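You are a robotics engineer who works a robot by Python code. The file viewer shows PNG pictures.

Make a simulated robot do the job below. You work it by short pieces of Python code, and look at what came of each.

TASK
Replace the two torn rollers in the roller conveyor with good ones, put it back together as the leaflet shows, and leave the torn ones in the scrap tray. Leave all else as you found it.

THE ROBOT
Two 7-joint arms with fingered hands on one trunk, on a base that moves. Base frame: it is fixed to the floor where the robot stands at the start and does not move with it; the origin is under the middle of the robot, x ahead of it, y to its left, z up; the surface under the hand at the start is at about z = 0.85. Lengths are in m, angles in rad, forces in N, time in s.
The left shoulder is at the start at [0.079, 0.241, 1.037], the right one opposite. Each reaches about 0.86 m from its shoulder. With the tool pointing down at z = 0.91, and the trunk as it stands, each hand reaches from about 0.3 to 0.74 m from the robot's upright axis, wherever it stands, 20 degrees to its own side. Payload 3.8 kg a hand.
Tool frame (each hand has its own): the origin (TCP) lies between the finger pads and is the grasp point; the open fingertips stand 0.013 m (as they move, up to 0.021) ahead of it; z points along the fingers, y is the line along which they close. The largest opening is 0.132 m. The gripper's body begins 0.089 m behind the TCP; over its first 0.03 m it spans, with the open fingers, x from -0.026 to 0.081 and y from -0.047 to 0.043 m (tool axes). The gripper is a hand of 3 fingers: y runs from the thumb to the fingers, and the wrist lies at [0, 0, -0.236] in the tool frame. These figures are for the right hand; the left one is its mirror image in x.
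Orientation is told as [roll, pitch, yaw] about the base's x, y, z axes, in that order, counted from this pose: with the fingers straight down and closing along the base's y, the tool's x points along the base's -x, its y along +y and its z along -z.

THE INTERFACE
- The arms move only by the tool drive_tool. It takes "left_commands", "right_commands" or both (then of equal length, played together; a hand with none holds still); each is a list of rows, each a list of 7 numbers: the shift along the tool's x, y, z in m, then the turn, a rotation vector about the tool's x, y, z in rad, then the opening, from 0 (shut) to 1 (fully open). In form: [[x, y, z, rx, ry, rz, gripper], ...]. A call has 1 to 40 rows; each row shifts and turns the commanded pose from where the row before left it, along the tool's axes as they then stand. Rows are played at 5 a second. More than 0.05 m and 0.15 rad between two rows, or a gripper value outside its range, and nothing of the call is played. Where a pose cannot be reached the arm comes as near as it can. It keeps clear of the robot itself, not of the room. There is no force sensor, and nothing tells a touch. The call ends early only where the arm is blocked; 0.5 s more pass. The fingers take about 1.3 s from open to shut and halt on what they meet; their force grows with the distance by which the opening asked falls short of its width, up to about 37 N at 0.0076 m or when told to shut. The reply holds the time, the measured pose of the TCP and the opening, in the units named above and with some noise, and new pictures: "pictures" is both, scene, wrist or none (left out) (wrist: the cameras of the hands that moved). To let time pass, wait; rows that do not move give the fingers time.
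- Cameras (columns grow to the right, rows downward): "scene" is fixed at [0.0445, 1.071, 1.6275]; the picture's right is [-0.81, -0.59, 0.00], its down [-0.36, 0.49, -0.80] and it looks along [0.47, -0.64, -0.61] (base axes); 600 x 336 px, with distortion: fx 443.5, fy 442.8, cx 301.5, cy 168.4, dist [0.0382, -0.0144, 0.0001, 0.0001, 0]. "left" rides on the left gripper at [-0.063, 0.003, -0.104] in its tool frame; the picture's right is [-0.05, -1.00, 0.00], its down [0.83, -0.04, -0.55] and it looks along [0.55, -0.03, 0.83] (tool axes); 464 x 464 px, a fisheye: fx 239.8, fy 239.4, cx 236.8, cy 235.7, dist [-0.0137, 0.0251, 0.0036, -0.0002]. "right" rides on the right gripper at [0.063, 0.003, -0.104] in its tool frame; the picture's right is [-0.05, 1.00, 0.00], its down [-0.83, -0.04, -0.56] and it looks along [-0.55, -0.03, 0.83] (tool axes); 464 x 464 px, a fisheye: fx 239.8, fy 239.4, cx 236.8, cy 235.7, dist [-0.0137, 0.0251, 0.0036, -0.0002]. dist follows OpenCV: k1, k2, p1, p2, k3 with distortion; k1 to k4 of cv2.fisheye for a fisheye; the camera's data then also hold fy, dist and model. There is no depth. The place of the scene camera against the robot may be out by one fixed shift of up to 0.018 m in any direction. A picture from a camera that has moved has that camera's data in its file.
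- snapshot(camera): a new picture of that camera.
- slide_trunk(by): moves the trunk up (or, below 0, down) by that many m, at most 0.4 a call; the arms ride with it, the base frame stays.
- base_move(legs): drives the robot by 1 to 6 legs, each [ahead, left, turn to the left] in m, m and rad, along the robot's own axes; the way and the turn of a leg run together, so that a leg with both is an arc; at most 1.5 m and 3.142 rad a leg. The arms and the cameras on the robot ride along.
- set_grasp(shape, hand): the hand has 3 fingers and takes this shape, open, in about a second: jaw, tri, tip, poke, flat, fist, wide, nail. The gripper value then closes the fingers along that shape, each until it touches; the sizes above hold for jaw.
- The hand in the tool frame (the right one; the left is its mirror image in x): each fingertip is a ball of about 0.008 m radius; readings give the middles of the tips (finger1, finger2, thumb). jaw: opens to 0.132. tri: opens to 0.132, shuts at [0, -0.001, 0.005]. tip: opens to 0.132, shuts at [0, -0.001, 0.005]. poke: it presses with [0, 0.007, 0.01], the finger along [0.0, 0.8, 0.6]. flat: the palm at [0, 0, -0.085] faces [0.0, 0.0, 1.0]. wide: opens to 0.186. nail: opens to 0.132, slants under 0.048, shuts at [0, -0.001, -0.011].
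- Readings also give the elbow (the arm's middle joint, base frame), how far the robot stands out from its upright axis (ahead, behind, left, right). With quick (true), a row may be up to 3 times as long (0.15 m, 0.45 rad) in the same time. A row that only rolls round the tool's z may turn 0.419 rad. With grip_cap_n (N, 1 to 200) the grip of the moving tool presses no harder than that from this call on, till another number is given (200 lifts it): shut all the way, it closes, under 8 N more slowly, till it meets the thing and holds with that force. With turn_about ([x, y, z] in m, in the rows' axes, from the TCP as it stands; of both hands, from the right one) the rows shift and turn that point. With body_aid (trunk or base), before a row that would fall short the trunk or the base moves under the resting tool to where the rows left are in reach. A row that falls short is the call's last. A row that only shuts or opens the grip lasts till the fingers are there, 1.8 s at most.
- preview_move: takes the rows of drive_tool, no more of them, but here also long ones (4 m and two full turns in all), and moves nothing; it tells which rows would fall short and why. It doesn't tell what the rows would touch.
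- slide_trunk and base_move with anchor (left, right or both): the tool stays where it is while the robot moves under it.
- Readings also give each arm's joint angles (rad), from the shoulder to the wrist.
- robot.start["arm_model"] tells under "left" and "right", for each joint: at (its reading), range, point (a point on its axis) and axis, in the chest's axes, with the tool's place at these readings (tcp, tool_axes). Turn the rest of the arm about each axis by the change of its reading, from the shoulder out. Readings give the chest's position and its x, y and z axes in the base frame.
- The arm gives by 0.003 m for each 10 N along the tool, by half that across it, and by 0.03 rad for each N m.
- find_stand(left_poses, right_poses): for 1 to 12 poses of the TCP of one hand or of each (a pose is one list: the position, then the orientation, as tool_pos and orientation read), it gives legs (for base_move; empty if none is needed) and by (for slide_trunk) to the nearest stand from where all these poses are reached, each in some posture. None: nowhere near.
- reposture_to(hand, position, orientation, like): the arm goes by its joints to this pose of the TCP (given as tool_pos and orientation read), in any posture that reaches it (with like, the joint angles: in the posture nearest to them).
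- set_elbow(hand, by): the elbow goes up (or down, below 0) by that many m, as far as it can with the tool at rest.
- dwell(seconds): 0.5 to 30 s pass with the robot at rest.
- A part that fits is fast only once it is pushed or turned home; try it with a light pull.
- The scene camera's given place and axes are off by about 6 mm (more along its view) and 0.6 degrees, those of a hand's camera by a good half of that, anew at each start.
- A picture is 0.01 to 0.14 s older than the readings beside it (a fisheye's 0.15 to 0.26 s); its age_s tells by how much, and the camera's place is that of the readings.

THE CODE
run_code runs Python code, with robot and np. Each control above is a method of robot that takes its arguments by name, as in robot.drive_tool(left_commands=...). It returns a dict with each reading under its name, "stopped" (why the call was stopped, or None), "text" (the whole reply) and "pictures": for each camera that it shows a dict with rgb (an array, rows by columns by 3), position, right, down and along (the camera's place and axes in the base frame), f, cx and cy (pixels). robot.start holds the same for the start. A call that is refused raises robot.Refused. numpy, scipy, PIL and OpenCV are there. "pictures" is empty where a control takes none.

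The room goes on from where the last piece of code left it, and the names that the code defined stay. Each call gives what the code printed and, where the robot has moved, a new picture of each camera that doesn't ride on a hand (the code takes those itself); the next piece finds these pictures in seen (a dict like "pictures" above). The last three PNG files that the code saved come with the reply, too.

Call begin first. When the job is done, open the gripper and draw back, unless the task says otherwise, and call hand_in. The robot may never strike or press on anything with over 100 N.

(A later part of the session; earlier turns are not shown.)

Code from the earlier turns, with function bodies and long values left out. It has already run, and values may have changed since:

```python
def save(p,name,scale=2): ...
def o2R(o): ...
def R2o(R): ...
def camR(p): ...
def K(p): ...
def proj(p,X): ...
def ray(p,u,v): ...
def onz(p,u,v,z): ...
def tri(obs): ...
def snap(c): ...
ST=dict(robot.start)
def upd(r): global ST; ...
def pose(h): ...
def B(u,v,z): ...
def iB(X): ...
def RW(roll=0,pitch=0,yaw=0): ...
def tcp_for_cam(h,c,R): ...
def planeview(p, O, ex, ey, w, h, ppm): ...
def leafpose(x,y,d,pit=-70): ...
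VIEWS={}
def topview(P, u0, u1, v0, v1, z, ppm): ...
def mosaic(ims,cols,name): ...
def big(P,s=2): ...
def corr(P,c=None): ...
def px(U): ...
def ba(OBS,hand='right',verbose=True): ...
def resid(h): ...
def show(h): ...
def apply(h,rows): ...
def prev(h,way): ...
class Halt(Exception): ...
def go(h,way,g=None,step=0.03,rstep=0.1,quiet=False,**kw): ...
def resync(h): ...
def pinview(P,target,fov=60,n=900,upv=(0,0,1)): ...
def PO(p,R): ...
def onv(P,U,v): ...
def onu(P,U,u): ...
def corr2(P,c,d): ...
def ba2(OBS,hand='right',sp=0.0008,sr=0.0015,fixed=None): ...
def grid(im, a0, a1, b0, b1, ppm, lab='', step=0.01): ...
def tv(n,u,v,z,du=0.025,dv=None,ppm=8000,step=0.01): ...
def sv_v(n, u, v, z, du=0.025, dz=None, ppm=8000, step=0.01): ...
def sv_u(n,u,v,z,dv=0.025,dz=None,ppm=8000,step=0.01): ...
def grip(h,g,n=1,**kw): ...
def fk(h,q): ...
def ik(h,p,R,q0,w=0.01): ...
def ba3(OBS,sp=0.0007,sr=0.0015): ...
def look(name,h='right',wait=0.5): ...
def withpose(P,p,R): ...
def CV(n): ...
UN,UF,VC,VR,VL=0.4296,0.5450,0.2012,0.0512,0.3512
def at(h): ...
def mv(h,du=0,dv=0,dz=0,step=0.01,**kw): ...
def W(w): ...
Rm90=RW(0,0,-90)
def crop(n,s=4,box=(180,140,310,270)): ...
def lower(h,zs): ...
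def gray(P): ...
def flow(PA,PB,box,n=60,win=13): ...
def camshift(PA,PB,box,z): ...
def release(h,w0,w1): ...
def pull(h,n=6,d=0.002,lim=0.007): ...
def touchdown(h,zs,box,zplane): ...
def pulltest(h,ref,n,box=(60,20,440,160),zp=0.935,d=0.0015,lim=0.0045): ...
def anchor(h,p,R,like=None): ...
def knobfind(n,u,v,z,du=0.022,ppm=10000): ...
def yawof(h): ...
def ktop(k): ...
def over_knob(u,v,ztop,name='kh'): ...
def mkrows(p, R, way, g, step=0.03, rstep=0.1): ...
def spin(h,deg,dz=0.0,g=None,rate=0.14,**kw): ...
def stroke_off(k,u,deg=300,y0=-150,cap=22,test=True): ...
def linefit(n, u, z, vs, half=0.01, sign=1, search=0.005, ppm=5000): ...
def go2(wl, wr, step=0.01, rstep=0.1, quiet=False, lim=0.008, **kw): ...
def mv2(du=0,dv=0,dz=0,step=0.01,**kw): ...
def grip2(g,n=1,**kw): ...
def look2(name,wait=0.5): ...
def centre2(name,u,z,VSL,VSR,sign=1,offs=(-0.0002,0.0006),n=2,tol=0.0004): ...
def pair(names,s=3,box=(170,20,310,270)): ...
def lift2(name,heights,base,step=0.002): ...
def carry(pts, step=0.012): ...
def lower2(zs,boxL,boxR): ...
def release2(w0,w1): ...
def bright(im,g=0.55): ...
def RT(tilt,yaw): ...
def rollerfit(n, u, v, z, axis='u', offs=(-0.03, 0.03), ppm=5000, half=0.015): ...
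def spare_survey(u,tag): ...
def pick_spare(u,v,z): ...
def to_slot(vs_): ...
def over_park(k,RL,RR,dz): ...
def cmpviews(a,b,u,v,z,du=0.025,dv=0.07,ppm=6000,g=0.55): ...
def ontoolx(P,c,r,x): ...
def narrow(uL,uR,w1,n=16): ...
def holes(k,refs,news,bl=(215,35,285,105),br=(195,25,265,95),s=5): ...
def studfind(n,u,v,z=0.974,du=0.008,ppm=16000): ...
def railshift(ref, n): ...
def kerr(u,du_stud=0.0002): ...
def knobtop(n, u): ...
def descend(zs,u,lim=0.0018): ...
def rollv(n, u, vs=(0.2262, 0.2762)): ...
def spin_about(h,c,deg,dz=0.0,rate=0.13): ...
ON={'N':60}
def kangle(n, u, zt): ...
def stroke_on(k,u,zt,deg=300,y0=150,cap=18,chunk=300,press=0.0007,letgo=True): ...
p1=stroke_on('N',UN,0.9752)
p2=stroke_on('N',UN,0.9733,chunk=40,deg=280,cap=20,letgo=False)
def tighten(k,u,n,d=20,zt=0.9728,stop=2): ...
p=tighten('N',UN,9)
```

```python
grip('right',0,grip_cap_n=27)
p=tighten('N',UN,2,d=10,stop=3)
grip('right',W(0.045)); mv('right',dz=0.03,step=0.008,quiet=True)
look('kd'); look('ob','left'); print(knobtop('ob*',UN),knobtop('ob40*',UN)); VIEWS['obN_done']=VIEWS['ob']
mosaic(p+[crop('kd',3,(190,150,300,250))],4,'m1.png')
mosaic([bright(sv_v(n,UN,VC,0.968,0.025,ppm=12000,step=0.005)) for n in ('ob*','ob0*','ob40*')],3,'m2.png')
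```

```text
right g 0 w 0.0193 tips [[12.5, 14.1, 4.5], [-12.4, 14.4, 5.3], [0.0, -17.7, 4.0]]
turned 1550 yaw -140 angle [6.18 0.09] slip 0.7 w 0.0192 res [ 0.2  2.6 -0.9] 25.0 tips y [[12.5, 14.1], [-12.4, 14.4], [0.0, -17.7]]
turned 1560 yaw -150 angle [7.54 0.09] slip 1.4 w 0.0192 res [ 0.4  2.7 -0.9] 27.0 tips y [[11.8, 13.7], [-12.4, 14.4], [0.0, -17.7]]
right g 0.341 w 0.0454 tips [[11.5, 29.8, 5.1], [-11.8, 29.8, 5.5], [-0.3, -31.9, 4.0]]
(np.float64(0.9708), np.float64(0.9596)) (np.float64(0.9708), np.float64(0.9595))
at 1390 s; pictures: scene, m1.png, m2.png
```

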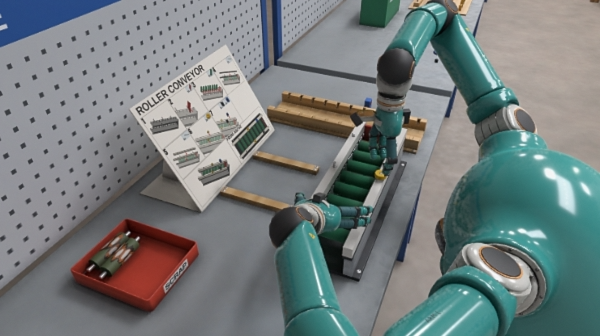

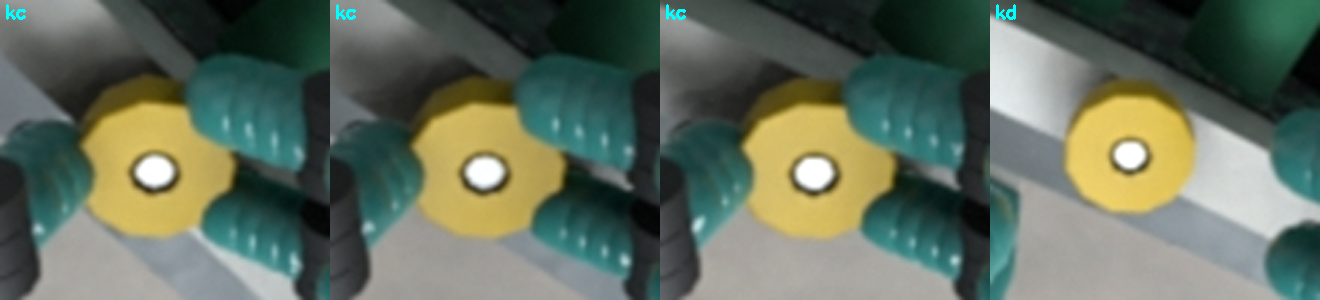

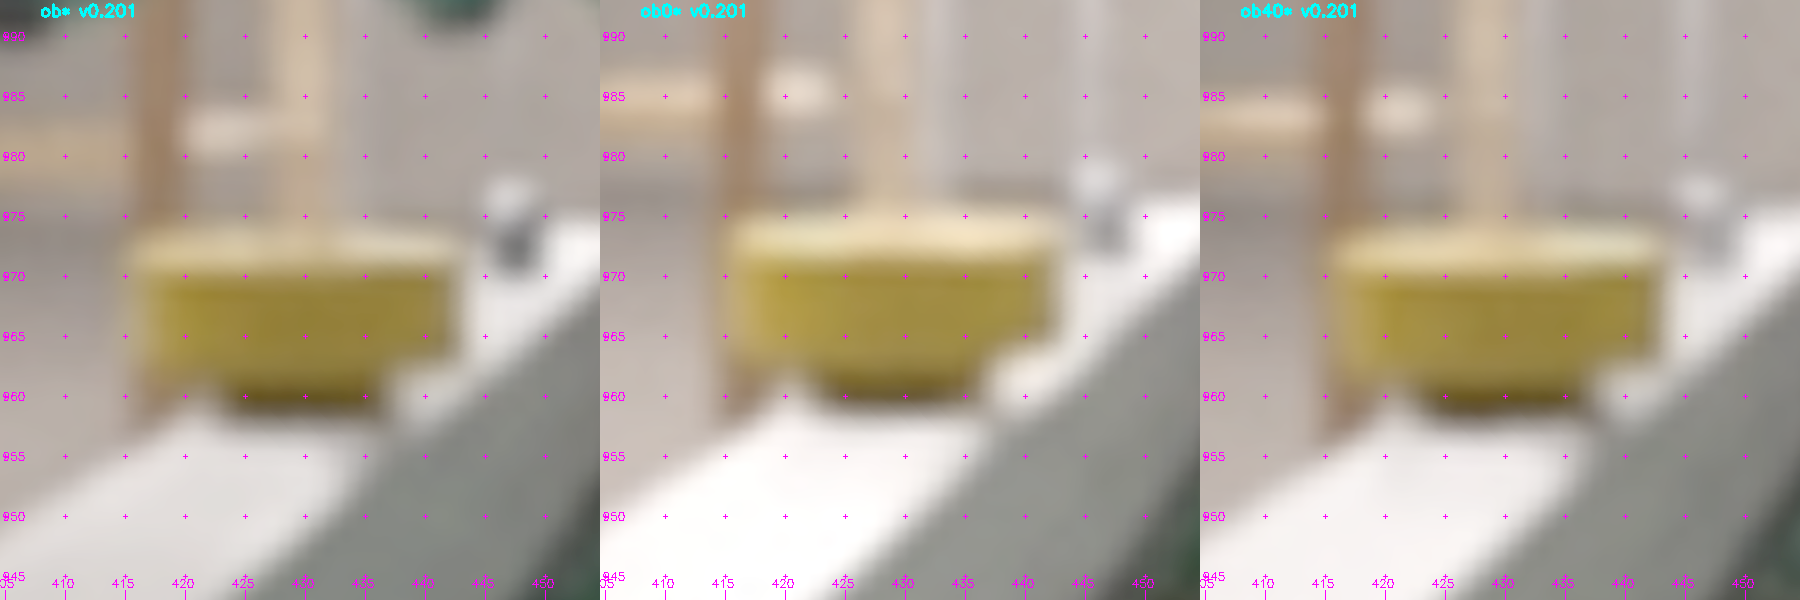

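```python
h='right'
spin(h,30-yawof(h),quiet=True)
anchor(h,B(UN,VC,1.0),RW(0,0,30))
c=over_knob(UN,VC,0.9727); go(h,[(B(*c,0.984),None)],step=0.006,quiet=True)
c=over_knob(UN,VC,0.9727); go(h,[(B(*c,0.9738),None)],step=0.004,quiet=True); look('ka')
print(np.round((knobfind('ka*',UN,VC,0.9727)[0]-c)*1000,1),kangle('ka',UN,0.9727))
grip(h,0,grip_cap_n=27)
p=tighten('N',UN,8,d=12,stop=3)
mosaic(p,5,'m1.png')
```

```text
right uvz [0.4293 0.2016 0.9995] res mm [-0.3  0.4 -0.5] mrad [ 1. -0.  2.] w 0.045 q [ 2.2   1.06 -0.95  2.24  2.09 -1.78 -0.32] t 1396.0
[ 0.6 -0.7] (np.float64(10.622069687677671), np.float64(0.1614785110322081))
right g 0 w 0.0204 tips [[12.2, 18.2, 5.3], [-12.2, 16.0, 5.6], [0.0, -21.9, 4.4]]
turned 1572 yaw 18 angle [13.5   0.06] slip 4.8 w 0.019 res [-1.4 -0.1 -0.5] 6.0 tips y [[12.1, 14.7], [-11.7, 13.9], [-0.1, -18.4]]
turned 1584 yaw 6 angle [13.88  0.05] slip 0.4 w 0.0189 res [-1.5 -0.2 -0.1] 14.0 tips y [[12.1, 14.7], [-12.0, 15.2], [-0.1, -18.4]]
turned 1596 yaw -6 angle [15.53  0.04] slip 1.6 w 0.0189 res [-0.2  0.2 -0.9] 14.0 tips y [[12.1, 14.7], [-12.1, 13.4], [-0.1, -18.4]]
turned 1608 yaw -18 angle [17.59  0.04] slip 2.1 w 0.0191 res [-0.4  0.3 -0.9] 10.0 tips y [[12.1, 14.7], [-12.2, 14.1], [-0.1, -19.1]]
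turned 1620 yaw -30 angle [21.06  0.05] slip 3.5 w 0.0186 res [-0.5  0.3 -0.7] 17.0 tips y [[12.1, 14.7], [-12.2, 14.1], [-0.1, -19.1]]
turned 1632 yaw -42 angle [2.1  0.14] slip 11.0 w 0.0186 res [ 1.3 -1.6 -0.1] 8.0 tips y [[12.4, 15.5], [-12.2, 13.5], [-0.1, -19.1]]
turned 1644 yaw -54 angle [10.19  0.09] slip 8.1 w 0.0184 res [-0.3 -2.2  0.9] 6.0 tips y [[11.5, 14.9], [-12.3, 12.6], [-0.1, -19.1]]
at 1413 s; pictures: scene, m1.png
```

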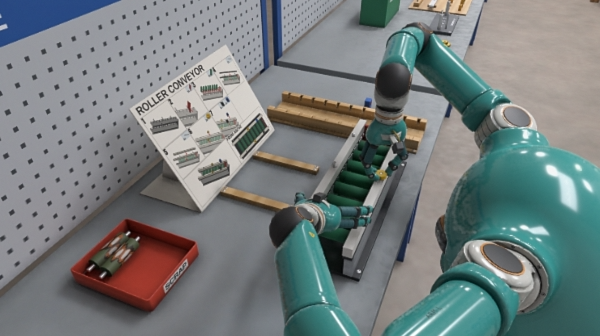

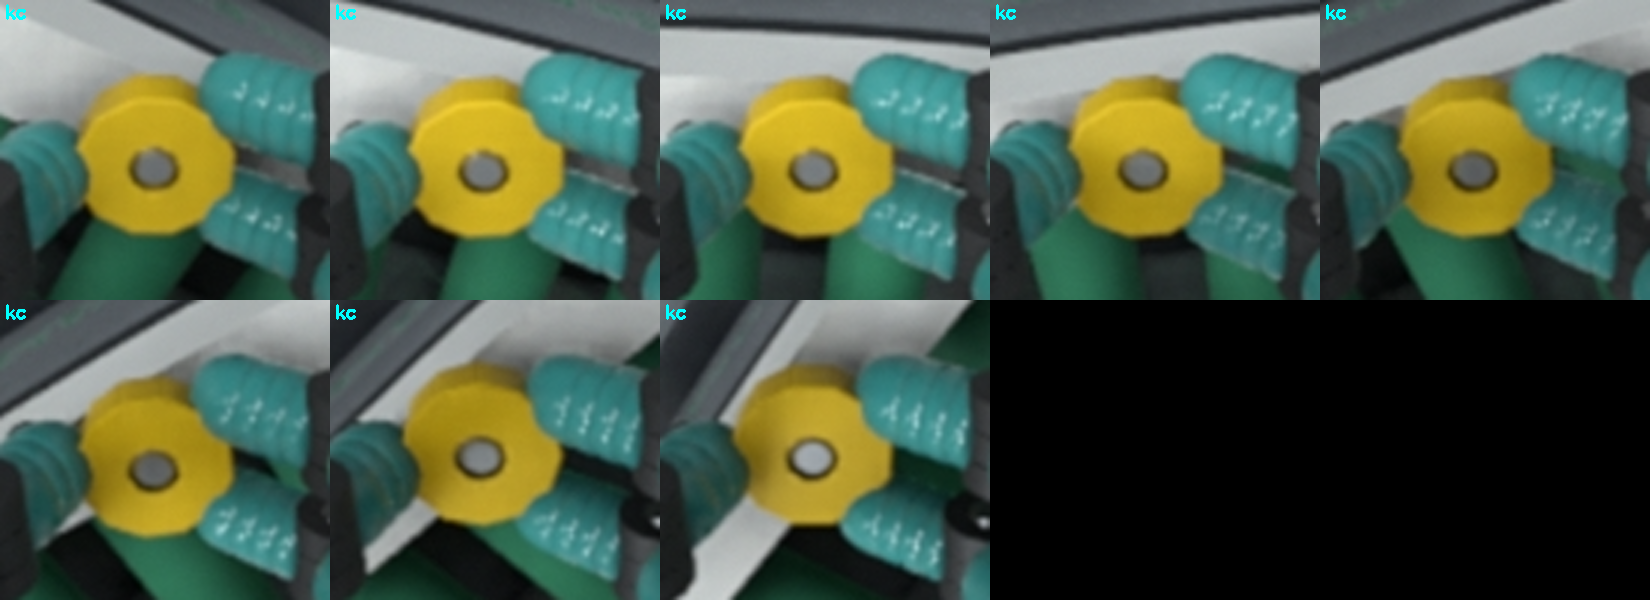

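```python
grip(h,W(0.045)); mv(h,dz=0.012,step=0.006,quiet=True)
c=over_knob(UN,VC,0.9727); a=kangle('kh',UN,0.9727); print('abs angle',(a[0]+yawof(h))%30,a)
go(h,[(B(*c,0.9738),None)],step=0.004,quiet=True); look('ka')
print(np.round((knobfind('ka*',UN,VC,0.9727)[0]-c)*1000,1),kangle('ka',UN,0.9727))
grip(h,0,grip_cap_n=27)
p=tighten('N',UN,6,d=10,stop=3)
grip(h,W(0.045)); mv(h,dz=0.012,step=0.006,quiet=True)
c=over_knob(UN,VC,0.9727); a=kangle('kh',UN,0.9727); print('abs angle',(a[0]+yawof(h))%30,a)
mosaic(p,4,'m1.png')
```

```text
right g 0.341 w 0.0455 tips [[12.3, 30.9, 5.5], [-12.2, 31.2, 5.0], [-0.2, -32.3, 4.6]]
abs angle 18.71467755123254 (np.float64(12.538402978872016), np.float64(0.12770309218323994))
[0.8 0.3] (np.float64(12.991378287087395), np.float64(0.1576122491250426))
right g 0 w 0.0181 tips [[11.6, 17.4, 5.0], [-11.4, 18.6, 4.6], [-0.7, -17.8, 4.1]]
turned 1654 yaw -64 angle [21.71  0.06] slip 9.9 w 0.0179 res [-1.8 -0.3 -0.1] 12.0 tips y [[12.4, 16.8], [-11.2, 17.7], [0.6, -16.3]]
turned 1664 yaw -74 angle [25.47  0.06] slip 3.8 w 0.0179 res [-1.6  0.7 -0.4] 19.0 tips y [[11.8, 15.0], [-11.2, 17.7], [0.6, -16.3]]
turned 1674 yaw -84 angle [5.06 0.05] slip 9.6 w 0.0175 res [-2.6  2.5 -0.6] 20.0 tips y [[12.6, 14.0], [-12.8, 18.3], [0.6, -16.3]]
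turned 1684 yaw -94 angle [18.51  0.1 ] slip 13.4 w 0.017 res [-0.4  5.2  0.7] 6.0 tips y [[11.9, 10.7], [-11.5, 19.2], [0.6, -16.3]]
right g 0.341 w 0.0446 tips [[12.8, 31.1, 5.9], [-11.3, 30.3, 4.7], [-0.5, -30.9, 3.5]]
abs angle 13.465726914357504 (np.float64(17.396498001154576), np.float64(0.1491867161640036))
at 1429 s; pictures: scene, m1.png
```

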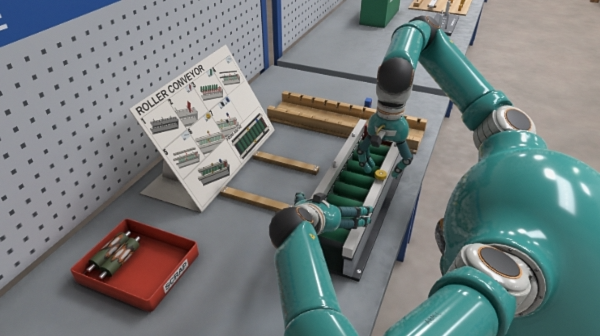

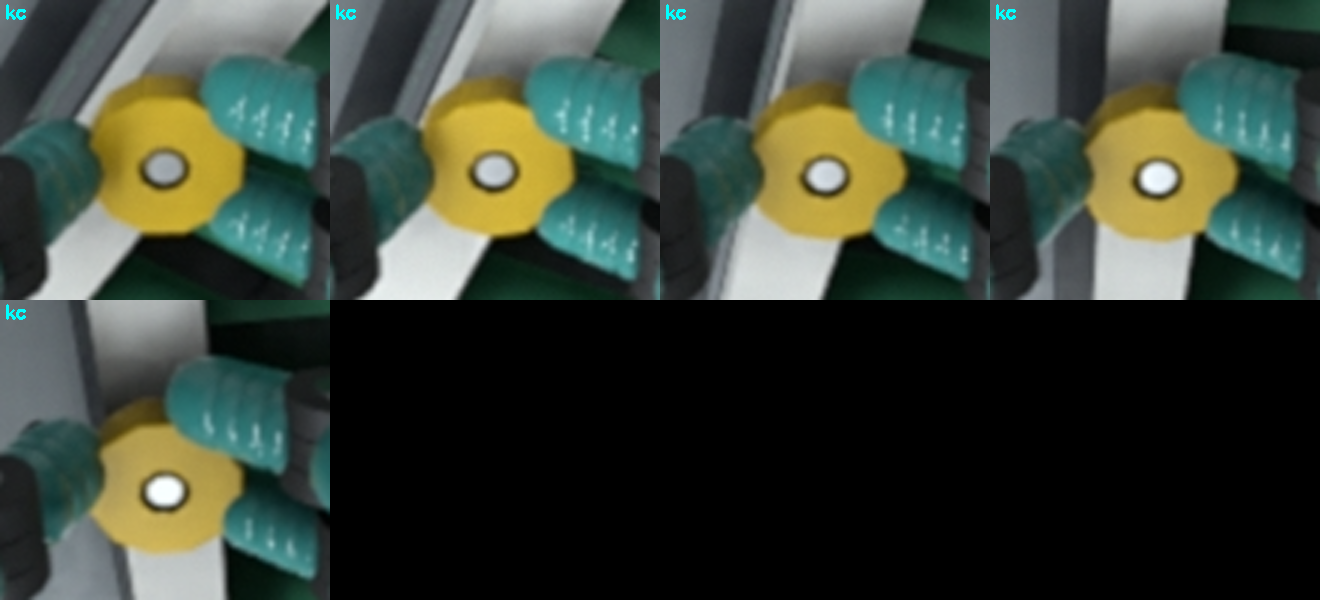

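```python
mv(h,dz=0.04,step=0.01,quiet=True)
go(h,[(B(0.46,0.05,1.03),Rm90),(B(0.50,-0.2,1.03),Rm90),(B(0.53,-0.37,0.99),Rm90),(B(0.53,-0.37,0.94),Rm90)],step=0.02,quiet=True)
anchor(h,B(0.531,-0.37,0.925),Rm90)
c=over_knob(0.531,-0.37,0.8645); print(c)
go(h,[(B(*c,0.895),None)],step=0.005,quiet=True)
c=over_knob(0.531,-0.37,0.8645); print(c)
mosaic([big(VIEWS['kh'])],1,'m2.png')
```

```text
right uvz [ 0.5302 -0.3697  0.9246] res mm [-0.8  0.3 -0.4] mrad [2. 4. 4.] w 0.044 q [ 1.75  1.89 -1.3   1.1   1.84 -1.64 -0.34] t 1438.2
[ 0.5312 -0.3706]
[ 0.5308 -0.37  ]
at 1442 s; pictures: scene, m2.png
```

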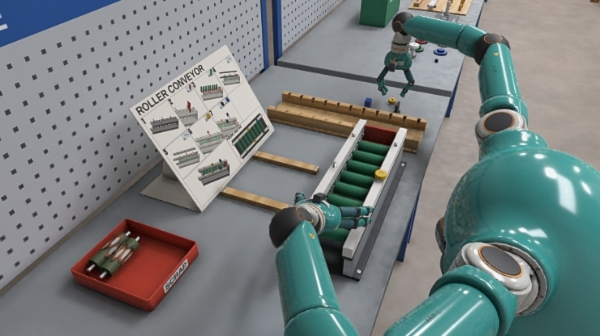

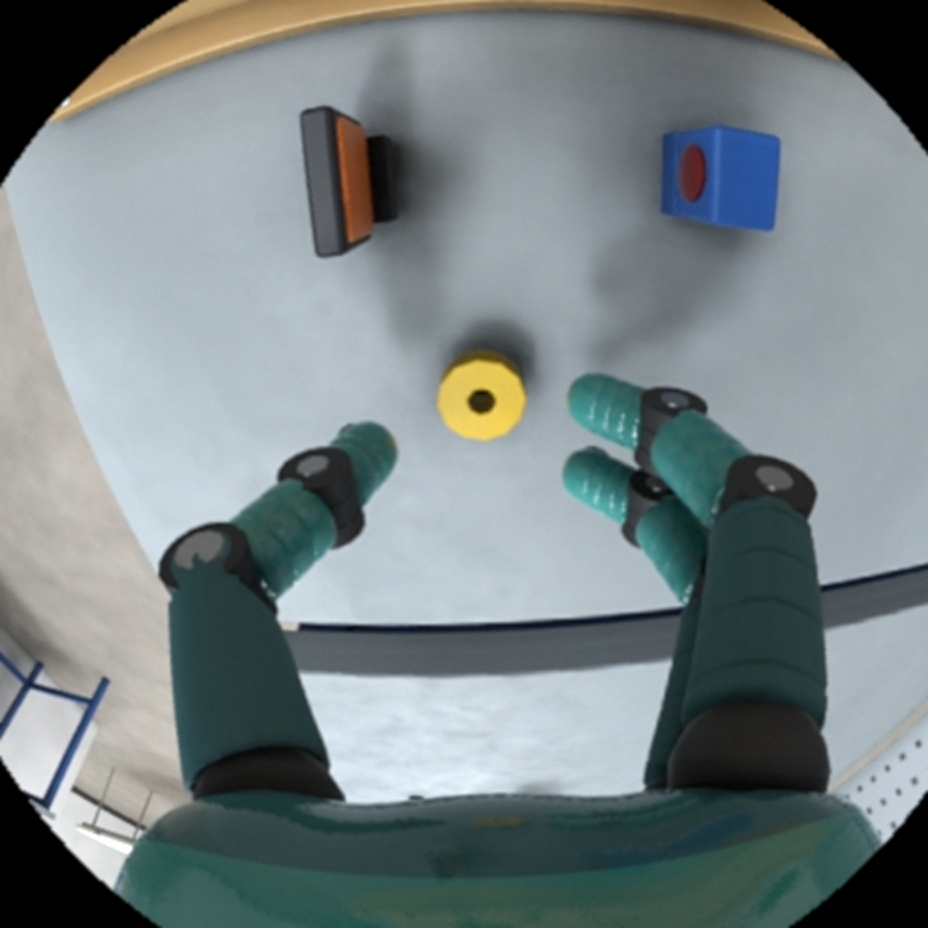

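```python
go(h,[(B(*c,0.878),None)],step=0.004,quiet=True)
c=over_knob(0.531,-0.37,0.8645); print(c); assert np.linalg.norm(c-[0.531,-0.37])<0.004
go(h,[(B(*c,0.872),None),(B(*c,0.8647),None)],step=0.004)
look('c',wait=0.8)
f=knobfind('c*',0.531,-0.37,0.8645); print(f,f[0]-c); assert np.linalg.norm(f[0]-c)<0.002
grip(h,0,grip_cap_n=18)
look('g',wait=0.5)
mv(h,dz=0.06,step=0.006)
look('g2',wait=0.8)
z=at(h)[2]; print(knobfind('g2*',*at(h)[:2],z-0.0002)[0]-at(h)[:2])
mosaic([crop(n,4,(170,130,320,280)) for n in ('c','g','g2')],3,'m2.png')
```

```text
[ 0.5312 -0.3701]
right uvz [ 0.5289 -0.3701  0.8647] res mm [-2.3 -0.  -0. ] mrad [4. 2. 4.] w 0.044 q [ 1.63  1.89 -1.37  1.16  1.92 -1.45 -0.34] t 1445.8
(array([ 0.532 , -0.3704]), np.float64(0.007713526037129464)) [ 0.0008 -0.0003]
right g 0 w 0.0178 tips [[13.2, 18.6, 5.2], [-12.4, 17.0, 4.9], [-0.3, -16.5, 4.5]]
right uvz [ 0.531  -0.3693  0.9249] res mm [-0.2  0.8  0.2] mrad [4. 2. 4.] w 0.0178 q [ 1.71  1.89 -1.25  1.1   1.84 -1.64 -0.34] t 1450.8
[ 0.002  -0.0008]
at 1452 s; pictures: scene, m2.png
```

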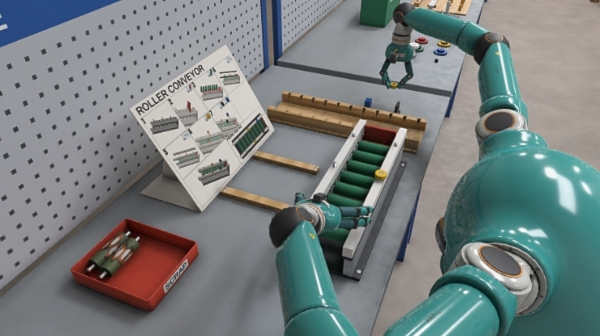

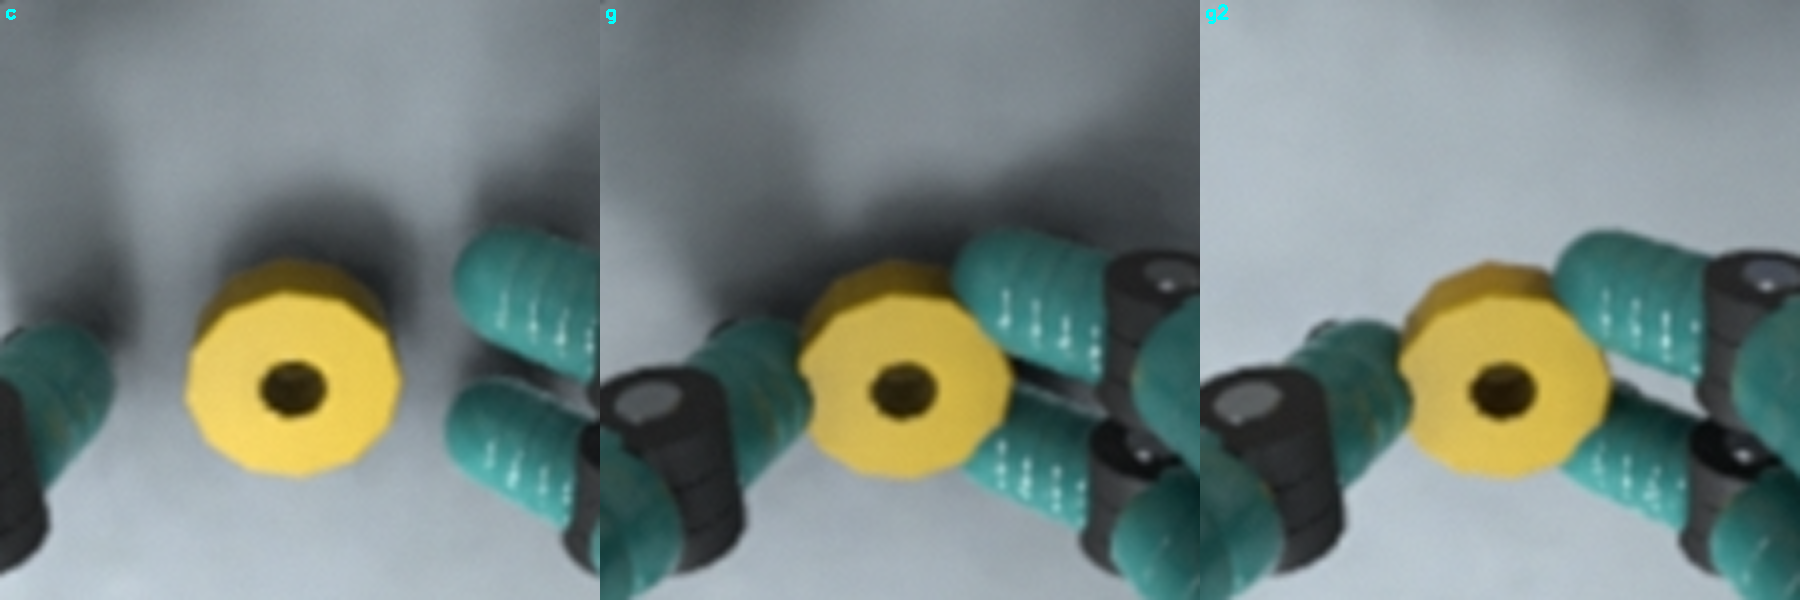

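```python
go(h,[(B(0.531,-0.36,0.99),None),(B(0.535,-0.2,1.03),None),(B(0.543,0.10,1.03),None),(B(0.543,0.2015,1.025),None)],step=0.015,quiet=True)
anchor(h,B(0.543,0.2015,1.02),Rm90)
look('h',wait=1.0); look('ob','left',0.5)
z=at(h)[2]; off=knobfind('h*',*at(h)[:2],z-0.0002)[0]-at(h)[:2]; print('knob offset',off)
print(rollv('h*',0.495)); linefit('h*',UF,0.9587,[0.23,0.25,0.27,0.29,0.31])
mosaic([tv('knobF_up40*',UF,VC,0.974,0.015,ppm=16000,step=0.005),tv('h*',UF,VC,0.974,0.015,ppm=16000,step=0.005),sv_v('ob*',UF,VC,0.995,0.03,ppm=8000)],3,'m1.png')
```

```text
right uvz [0.5432 0.2016 1.0198] res mm [ 0.2  0.1 -0.2] mrad [2. 2. 4.] w 0.0174 q [ 2.3   1.04 -1.15  1.83  1.99 -1.82  1.38] t 1461.8
knob offset [ 0.0017 -0.0009]
[(np.float64(0.211), np.float64(0.2414), np.float64(0.2262)), (np.float64(0.2611), np.float64(0.2908), np.float64(0.2759))]
h* u 0.5450 slope 4.6 mrad width [20.3 20.4 20.3 20.3 20.3] res [-0.   0.  -0.   0.1 -0. ]
at 1463 s; pictures: scene, m1.png
```

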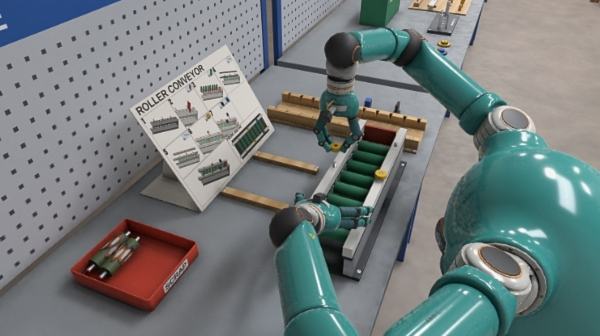

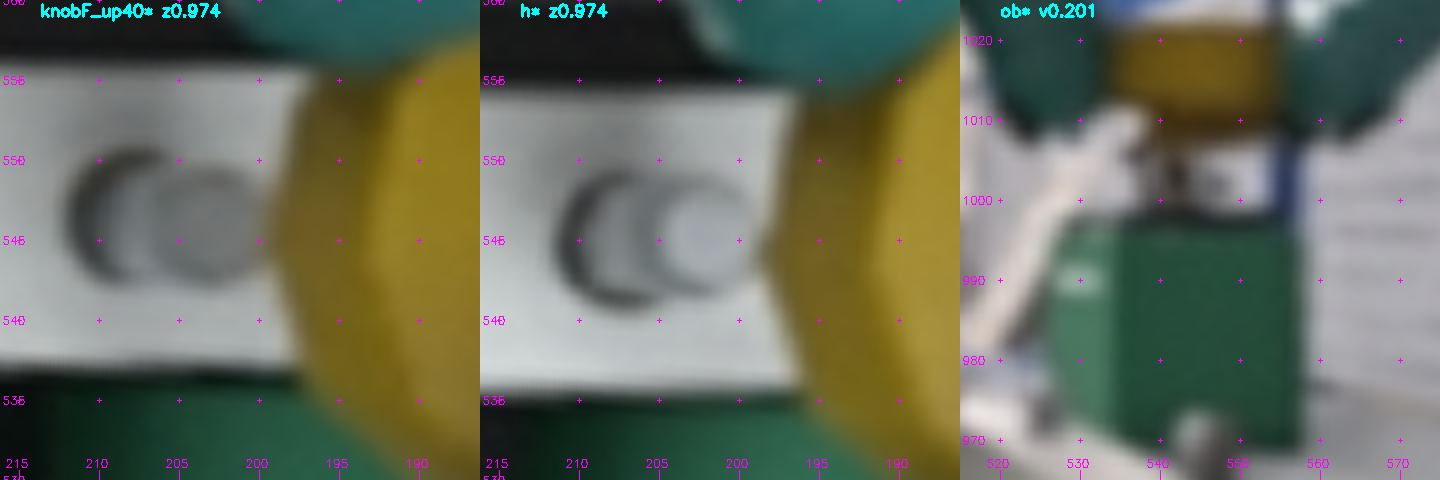

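```python
def kerr2(u,ur_off,uroll):
    look('h2',wait=0.8); z=at('right')[2]
    kc=knobfind('h2*',*at('right')[:2],z-0.0002)[0]
    ur=linefit('h2*',u,0.9587,[0.23,0.25,0.27,0.29,0.31])[0]; rv=rollv('h2*',uroll)
    e=np.array([ur+ur_off-kc[0],rv[0][2]-0.0252-kc[1]]); print('z',round(z,4),'knob',kc,'error mm',np.round(e*1000,2)); return e
go(h,[(B(0.5435,0.202,0.991),None)],step=0.004,quiet=True)
e=kerr2(UF,0.0003,0.495)
for z in (0.9895,0.988):
    p=at(h); e=e*(abs(e)>0.00025)*0.8
    go(h,[(B(p[0]+e[0],p[1]+e[1],z),None)],step=0.002,quiet=True); e=kerr2(UF,0.0003,0.495)
look('ob','left')
mosaic([bright(sv_v('ob*',UF,VC,0.978,0.025,ppm=12000,step=0.005)),crop('h2',4,(170,130,320,280))],2,'m1.png')
```

```text
h2* u 0.5456 slope 3.9 mrad width [20.1 20.3 20.3 20.3 20.2] res [-0.  0. -0.  0. -0.]
z 0.991 knob [0.5452 0.2011] error mm [0.73 0.54]
h2* u 0.5453 slope 3.4 mrad width [20.1 20.3 20.1 20.2 20.1] res [-0.   0.  -0.   0.1 -0. ]
z 0.9895 knob [0.5458 0.2014] error mm [-0.14  0.16]
h2* u 0.5453 slope 3.8 mrad width [20.1 20.4 20.3 20.3 20.1] res [-0.  0. -0.  0. -0.]
z 0.988 knob [0.5458 0.2014] error mm [-0.2   0.06]
at 1469 s; pictures: scene, m1.png
```

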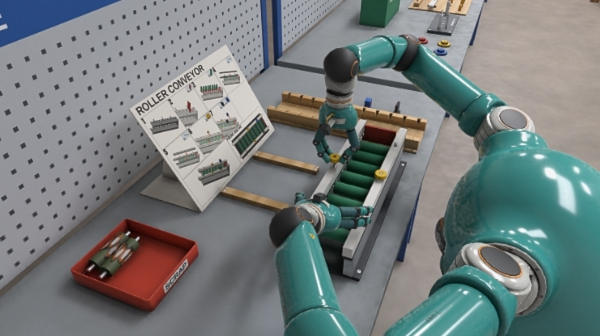

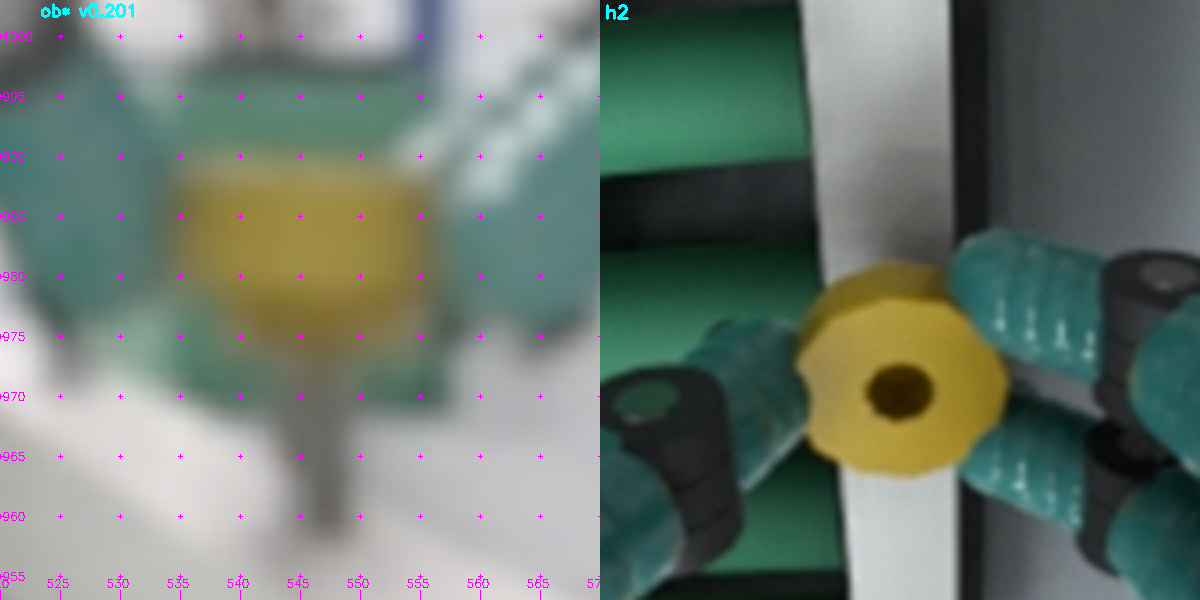

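```python
ims=descend([0.9865,0.985,0.9835,0.982,0.9805,0.979,0.978,0.977,0.976],UF,lim=0.0014)
look('tmp')
mosaic(ims,5,'m1.png'); mosaic([bright(crop(n,10,(215,195,275,255)),0.8) for n in ('tmp','knobF_closed')],2,'m2.png')
```

```text
start top 0.9891 z 0.988
cmd 0.9865 lag -0.10 res [-0.7 -0.7 -0.2] [0.9875 0.9731]
cmd 0.9850 lag 0.30 res [0.4 0.6 0.4] [0.9864 0.9724]
cmd 0.9835 lag -0.30 res [-0.6  0.3 -0.8] [0.9843 0.9699]
cmd 0.9820 lag -0.10 res [-0.5 -0.2  0.3] [0.983  0.9691]
cmd 0.9805 lag -0.10 res [ 0.4 -0.7 -0.2] [0.9815 0.968 ]
cmd 0.9790 lag -0.20 res [-1.3  0.2  0.4] [0.9799 0.9663]
cmd 0.9780 lag -0.20 res [ 0.8 -0.8 -0.5] [0.9789 0.9654]
cmd 0.9770 lag -0.40 res [ 0.5 -0.7  0.1] [0.9777 0.9647]
cmd 0.9760 lag 0.90 res [ 0.5 -0.7  1. ] [0.978  0.9646]
at 1480 s; pictures: scene, m1.png, m2.png
```

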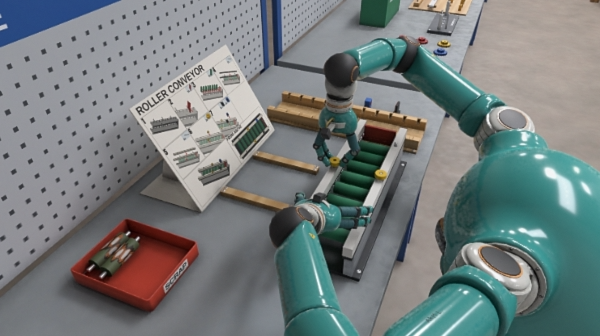

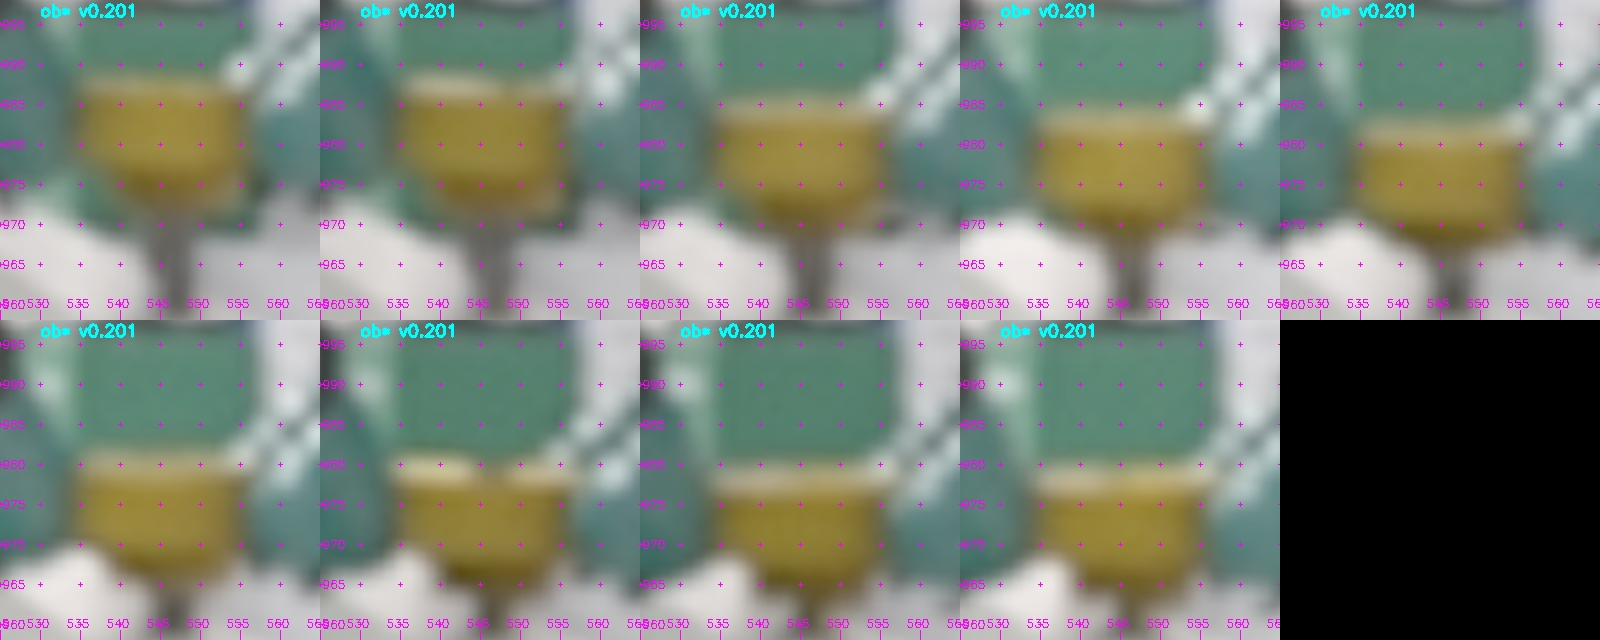

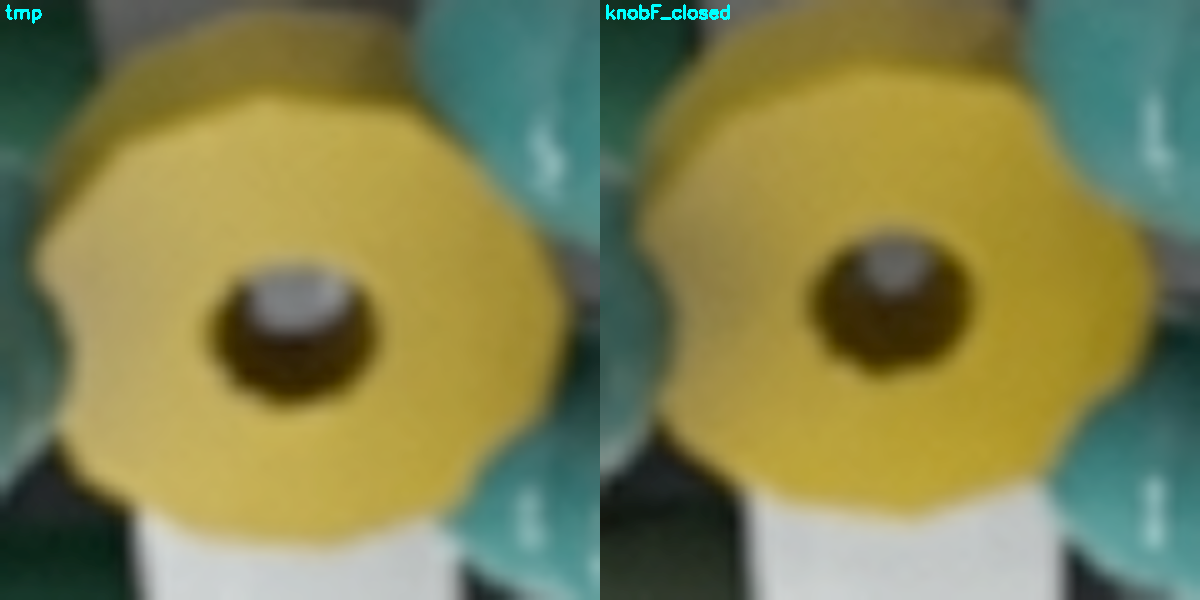

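```python
kc=knobfind('tmp*',UF,VC,0.976)[0]; print(kc,at(h))
spin_about(h,kc,-75,dz=-0.0003); ON['F']=75
look('kc'); show(h)
grip(h,W(0.045)); mv(h,dz=0.025,step=0.008,quiet=True)
look('ob','left'); print(knobtop('ob*',UF))
p1=stroke_on('F',UF,0.9777,y0=135)
p2=stroke_on('F',UF,0.9765,y0=135)
mosaic(p1+p2,3,'m1.png')
```

```text
[0.5455 0.2018] [0.5441 0.2024 0.976 ]
right uvz [0.5455 0.2033 0.9768] res mm [-0.3 -0.   1.1] mrad [-1. -3. -0.] w 0.018 q [ 2.3   1.07 -1.3   1.9   1.95 -1.66  2.68] t 1482.9
right g 0.341 w 0.0448 tips [[12.5, 31.2, 4.1], [-11.9, 30.7, 5.3], [0.0, -30.6, 4.1]]
(np.float64(0.9776), np.float64(0.9642))
centre err mm [-0.3  0.4]
right g 0 w 0.0192 tips [[12.3, 16.4, 4.6], [-11.8, 15.4, 5.1], [-0.1, -18.3, 4.0]]
angle [4.03 0.11]
turned 375 angle [1.8  0.12] slip -2.2 w 0.0183 res [-1.   0.3  1.7] 5.0
right g 0.341 w 0.0457 tips [[12.6, 30.9, 5.1], [-12.1, 29.7, 4.4], [-0.3, -32.6, 3.9]]
side view top [0.9774 0.9632]
centre err mm [-0.6 -1.5]
right g 0 w 0.021 tips [[12.0, 17.0, 5.0], [-12.6, 17.0, 5.4], [-0.2, -17.7, 3.8]]
angle [0.58 0.06]
turned 675 angle [7.65 0.08] slip 7.1 w 0.0204 res [0.3 0.6 1.3] 7.0
right g 0.341 w 0.0453 tips [[11.7, 31.3, 4.4], [-11.8, 30.1, 4.4], [-0.5, -30.7, 4.0]]
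side view top [0.9755 0.9619]
at 1542 s; pictures: scene, m1.png
```

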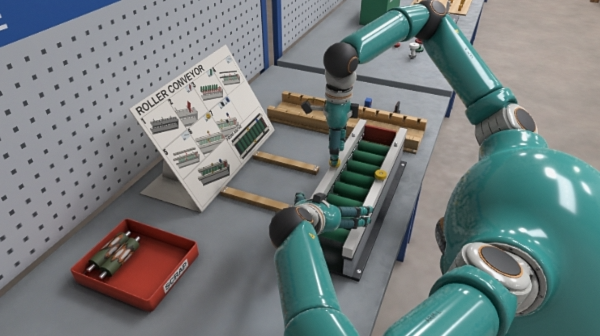

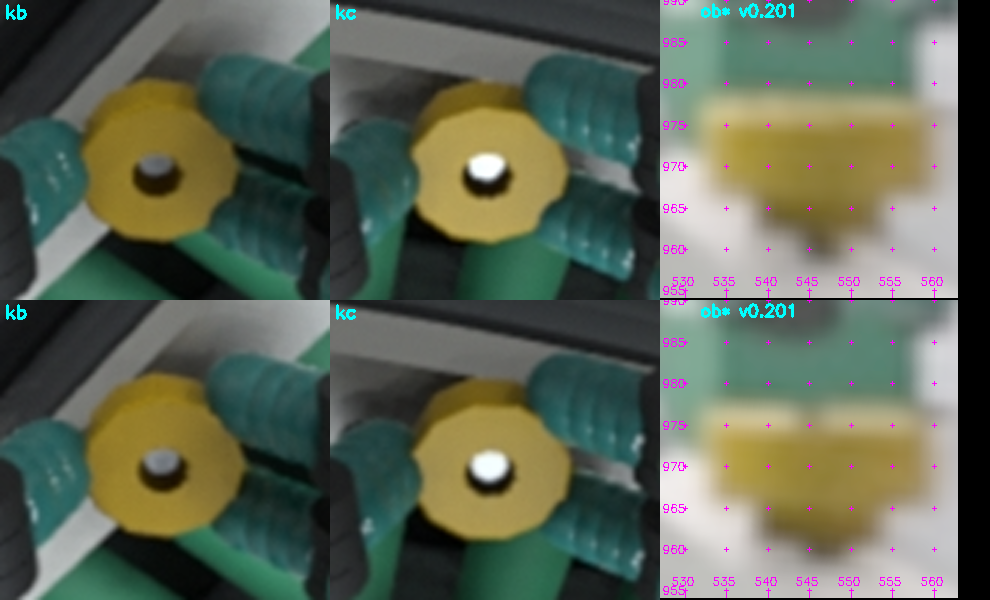

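```python
p1=stroke_on('F',UF,0.9753,y0=135)
p2=stroke_on('F',UF,0.9741,y0=135,cap=20)
mosaic(p1+p2,3,'m1.png')
```

```text
centre err mm [-0.2  1. ]
right g 0 w 0.0175 tips [[11.5, 15.8, 5.4], [-11.9, 16.0, 5.1], [0.4, -18.5, 5.0]]
angle [7.49 0.11]
turned 975 angle [8.06 0.1 ] slip 0.6 w 0.0183 res [-1.4 -1.4 -0.6] 9.0
right g 0.341 w 0.0452 tips [[12.0, 29.2, 5.2], [-12.3, 32.8, 5.1], [0.2, -31.0, 4.2]]
side view top [0.9754 0.9609]
centre err mm [-1.2  0.2]
right g 0 w 0.0194 tips [[12.2, 16.7, 5.4], [-11.8, 17.9, 5.0], [0.0, -18.1, 3.5]]
angle [7.95 0.14]
turned 1275 angle [3.87 0.11] slip -4.1 w 0.0186 res [-1.1 -0.2  0.3] 21.0
right g 0.341 w 0.0442 tips [[11.5, 28.8, 5.8], [-12.2, 29.8, 4.8], [0.4, -32.0, 3.4]]
side view top [0.9741 0.9602]
at 1598 s; pictures: scene, m1.png
```

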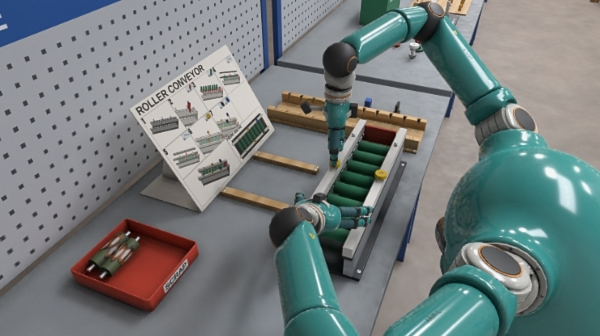

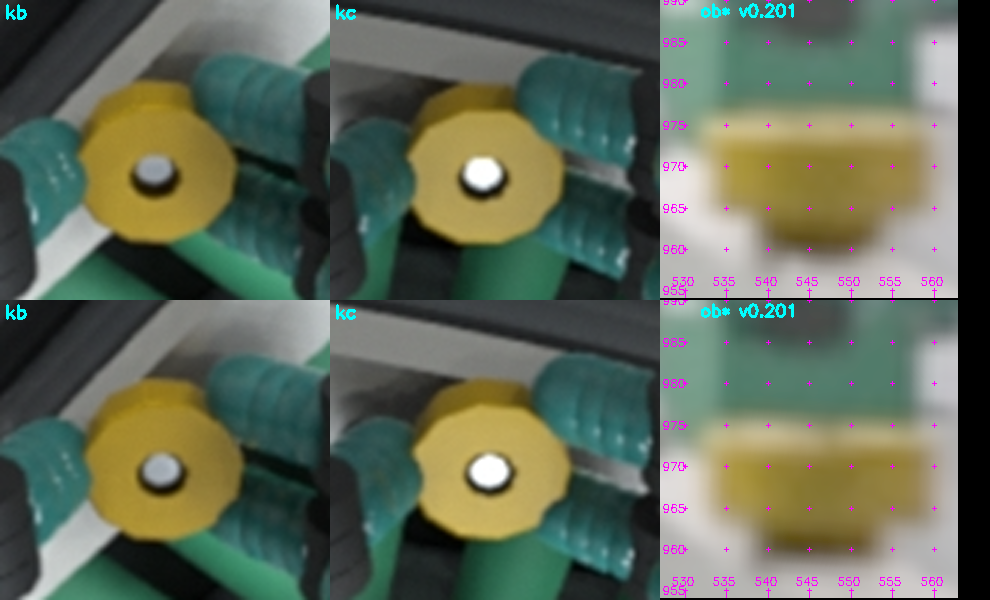

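```python
def regrip(u,y0,cap=27,zt=0.973):
    h='right'
    if abs(y0-yawof(h))>0.5: spin(h,y0-yawof(h),quiet=True)
    anchor(h,B(u,VC,1.0),RW(0,0,y0))
    c=over_knob(u,VC,zt); assert np.linalg.norm(c-[u,VC])<0.005; go(h,[(B(*c,0.984),None)],step=0.006,quiet=True)
    c=over_knob(u,VC,zt); assert np.linalg.norm(c-[u,VC])<0.005; go(h,[(B(*c,0.974),None)],step=0.004,quiet=True); look('ka')
    a=kangle('ka',u,zt); print('centre err',np.round((knobfind('ka*',u,VC,zt)[0]-c)*1000,1),'abs angle',(a[0]+yawof(h))%30)
    grip(h,0,grip_cap_n=cap)
regrip(UF,135)
p=tighten('F',UF,15,d=20,stop=2)
mosaic(p,6,'m1.png')
```

```text
right uvz [0.545  0.2013 1.0005] res mm [0.  0.1 0.5] mrad [-1. -4.  3.] w 0.0439 q [ 2.28  1.05 -1.18  1.87  1.96 -1.77 -2.55] t 1607.0
centre err [0.5 0.1] abs angle 21.333058343475926
right g 0 w 0.0201 tips [[11.9, 14.9, 4.9], [-11.9, 14.7, 5.1], [-0.6, -21.0, 4.6]]
turned 1295 yaw 115 angle [10.35  0.1 ] slip 1.2 w 0.0196 res [ 0.1 -1.   0.8] 3.0 tips y [[11.8, 13.4], [-11.9, 14.7], [-0.1, -18.7]]
turned 1315 yaw 95 angle [9.18 0.12] slip -1.2 w 0.0196 res [ 0.3 -1.1  0.8] 6.0 tips y [[11.8, 13.4], [-12.9, 13.7], [-0.1, -18.7]]
turned 1335 yaw 75 angle [9.51 0.1 ] slip 0.3 w 0.0197 res [ 0.4 -1.1  0.6] 1.0 tips y [[12.1, 13.9], [-12.9, 13.7], [-0.1, -18.7]]
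turned 1355 yaw 55 angle [9.38 0.1 ] slip -0.1 w 0.0196 res [ 0.2 -1.2  0.6] 4.0 tips y [[12.3, 13.1], [-11.6, 13.9], [-0.3, -19.7]]
turned 1375 yaw 35 angle [9.35 0.11] slip -0.0 w 0.0195 res [-0.3 -0.8 -0.4] 3.0 tips y [[12.3, 13.1], [-12.3, 13.4], [-0.3, -19.7]]
turned 1395 yaw 15 angle [9.21 0.11] slip -0.1 w 0.0196 res [-0.2 -0.7 -0.6] -4.0 tips y [[12.3, 13.1], [-12.3, 13.4], [-0.3, -19.7]]
turned 1415 yaw -5 angle [8.59 0.09] slip -0.6 w 0.0196 res [-0.2 -0.6 -0.6] -0.0 tips y [[11.8, 12.0], [-11.8, 13.7], [-0.3, -19.7]]
turned 1435 yaw -25 angle [9.72 0.09] slip 1.1 w 0.0194 res [ 0.7 -0.2 -1.1] 3.0 tips y [[11.8, 12.0], [-11.8, 14.1], [-0.3, -19.7]]
turned 1455 yaw -45 angle [11.42  0.08] slip 1.7 w 0.0194 res [ 0.6 -0.4 -1.1] -2.0 tips y [[12.1, 13.2], [-11.8, 14.1], [-0.3, -19.7]]
turned 1475 yaw -65 angle [14.3   0.06] slip 2.9 w 0.0194 res [ 0.7 -0.4 -1.2] 4.0 tips y [[12.3, 11.8], [-11.8, 14.1], [-0.3, -19.7]]
turned 1495 yaw -85 angle [16.    0.05] slip 1.7 w 0.02 res [ 0.7 -0.1 -1.5] 5.0 tips y [[12.9, 11.7], [-11.3, 13.4], [-0.3, -19.7]]
turned 1515 yaw -105 angle [19.3  0.1] slip 3.3 w 0.02 res [ 0.7  0.1 -1.6] 10.0 tips y [[12.9, 11.7], [-12.5, 14.0], [-0.9, -19.2]]
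turned 1535 yaw -125 angle [20.83  0.1 ] slip 1.5 w 0.0197 res [ 0.8 -0.2 -1.4] 8.0 tips y [[12.9, 11.7], [-12.1, 14.9], [-0.9, -19.2]]
turned 1555 yaw -145 angle [23.13  0.08] slip 2.3 w 0.0195 res [ 1.3  0.1 -1.3] 8.0 tips y [[12.9, 11.7], [-12.1, 14.9], [-0.9, -19.2]]
turned 1575 yaw -165 angle [23.96  0.06] slip 0.8 w 0.019 res [ 1.7 -0.9  0.1] 16.0 tips y [[11.7, 10.6], [-12.1, 14.9], [-0.9, -19.2]]
at 1638 s; pictures: scene, m1.png
```

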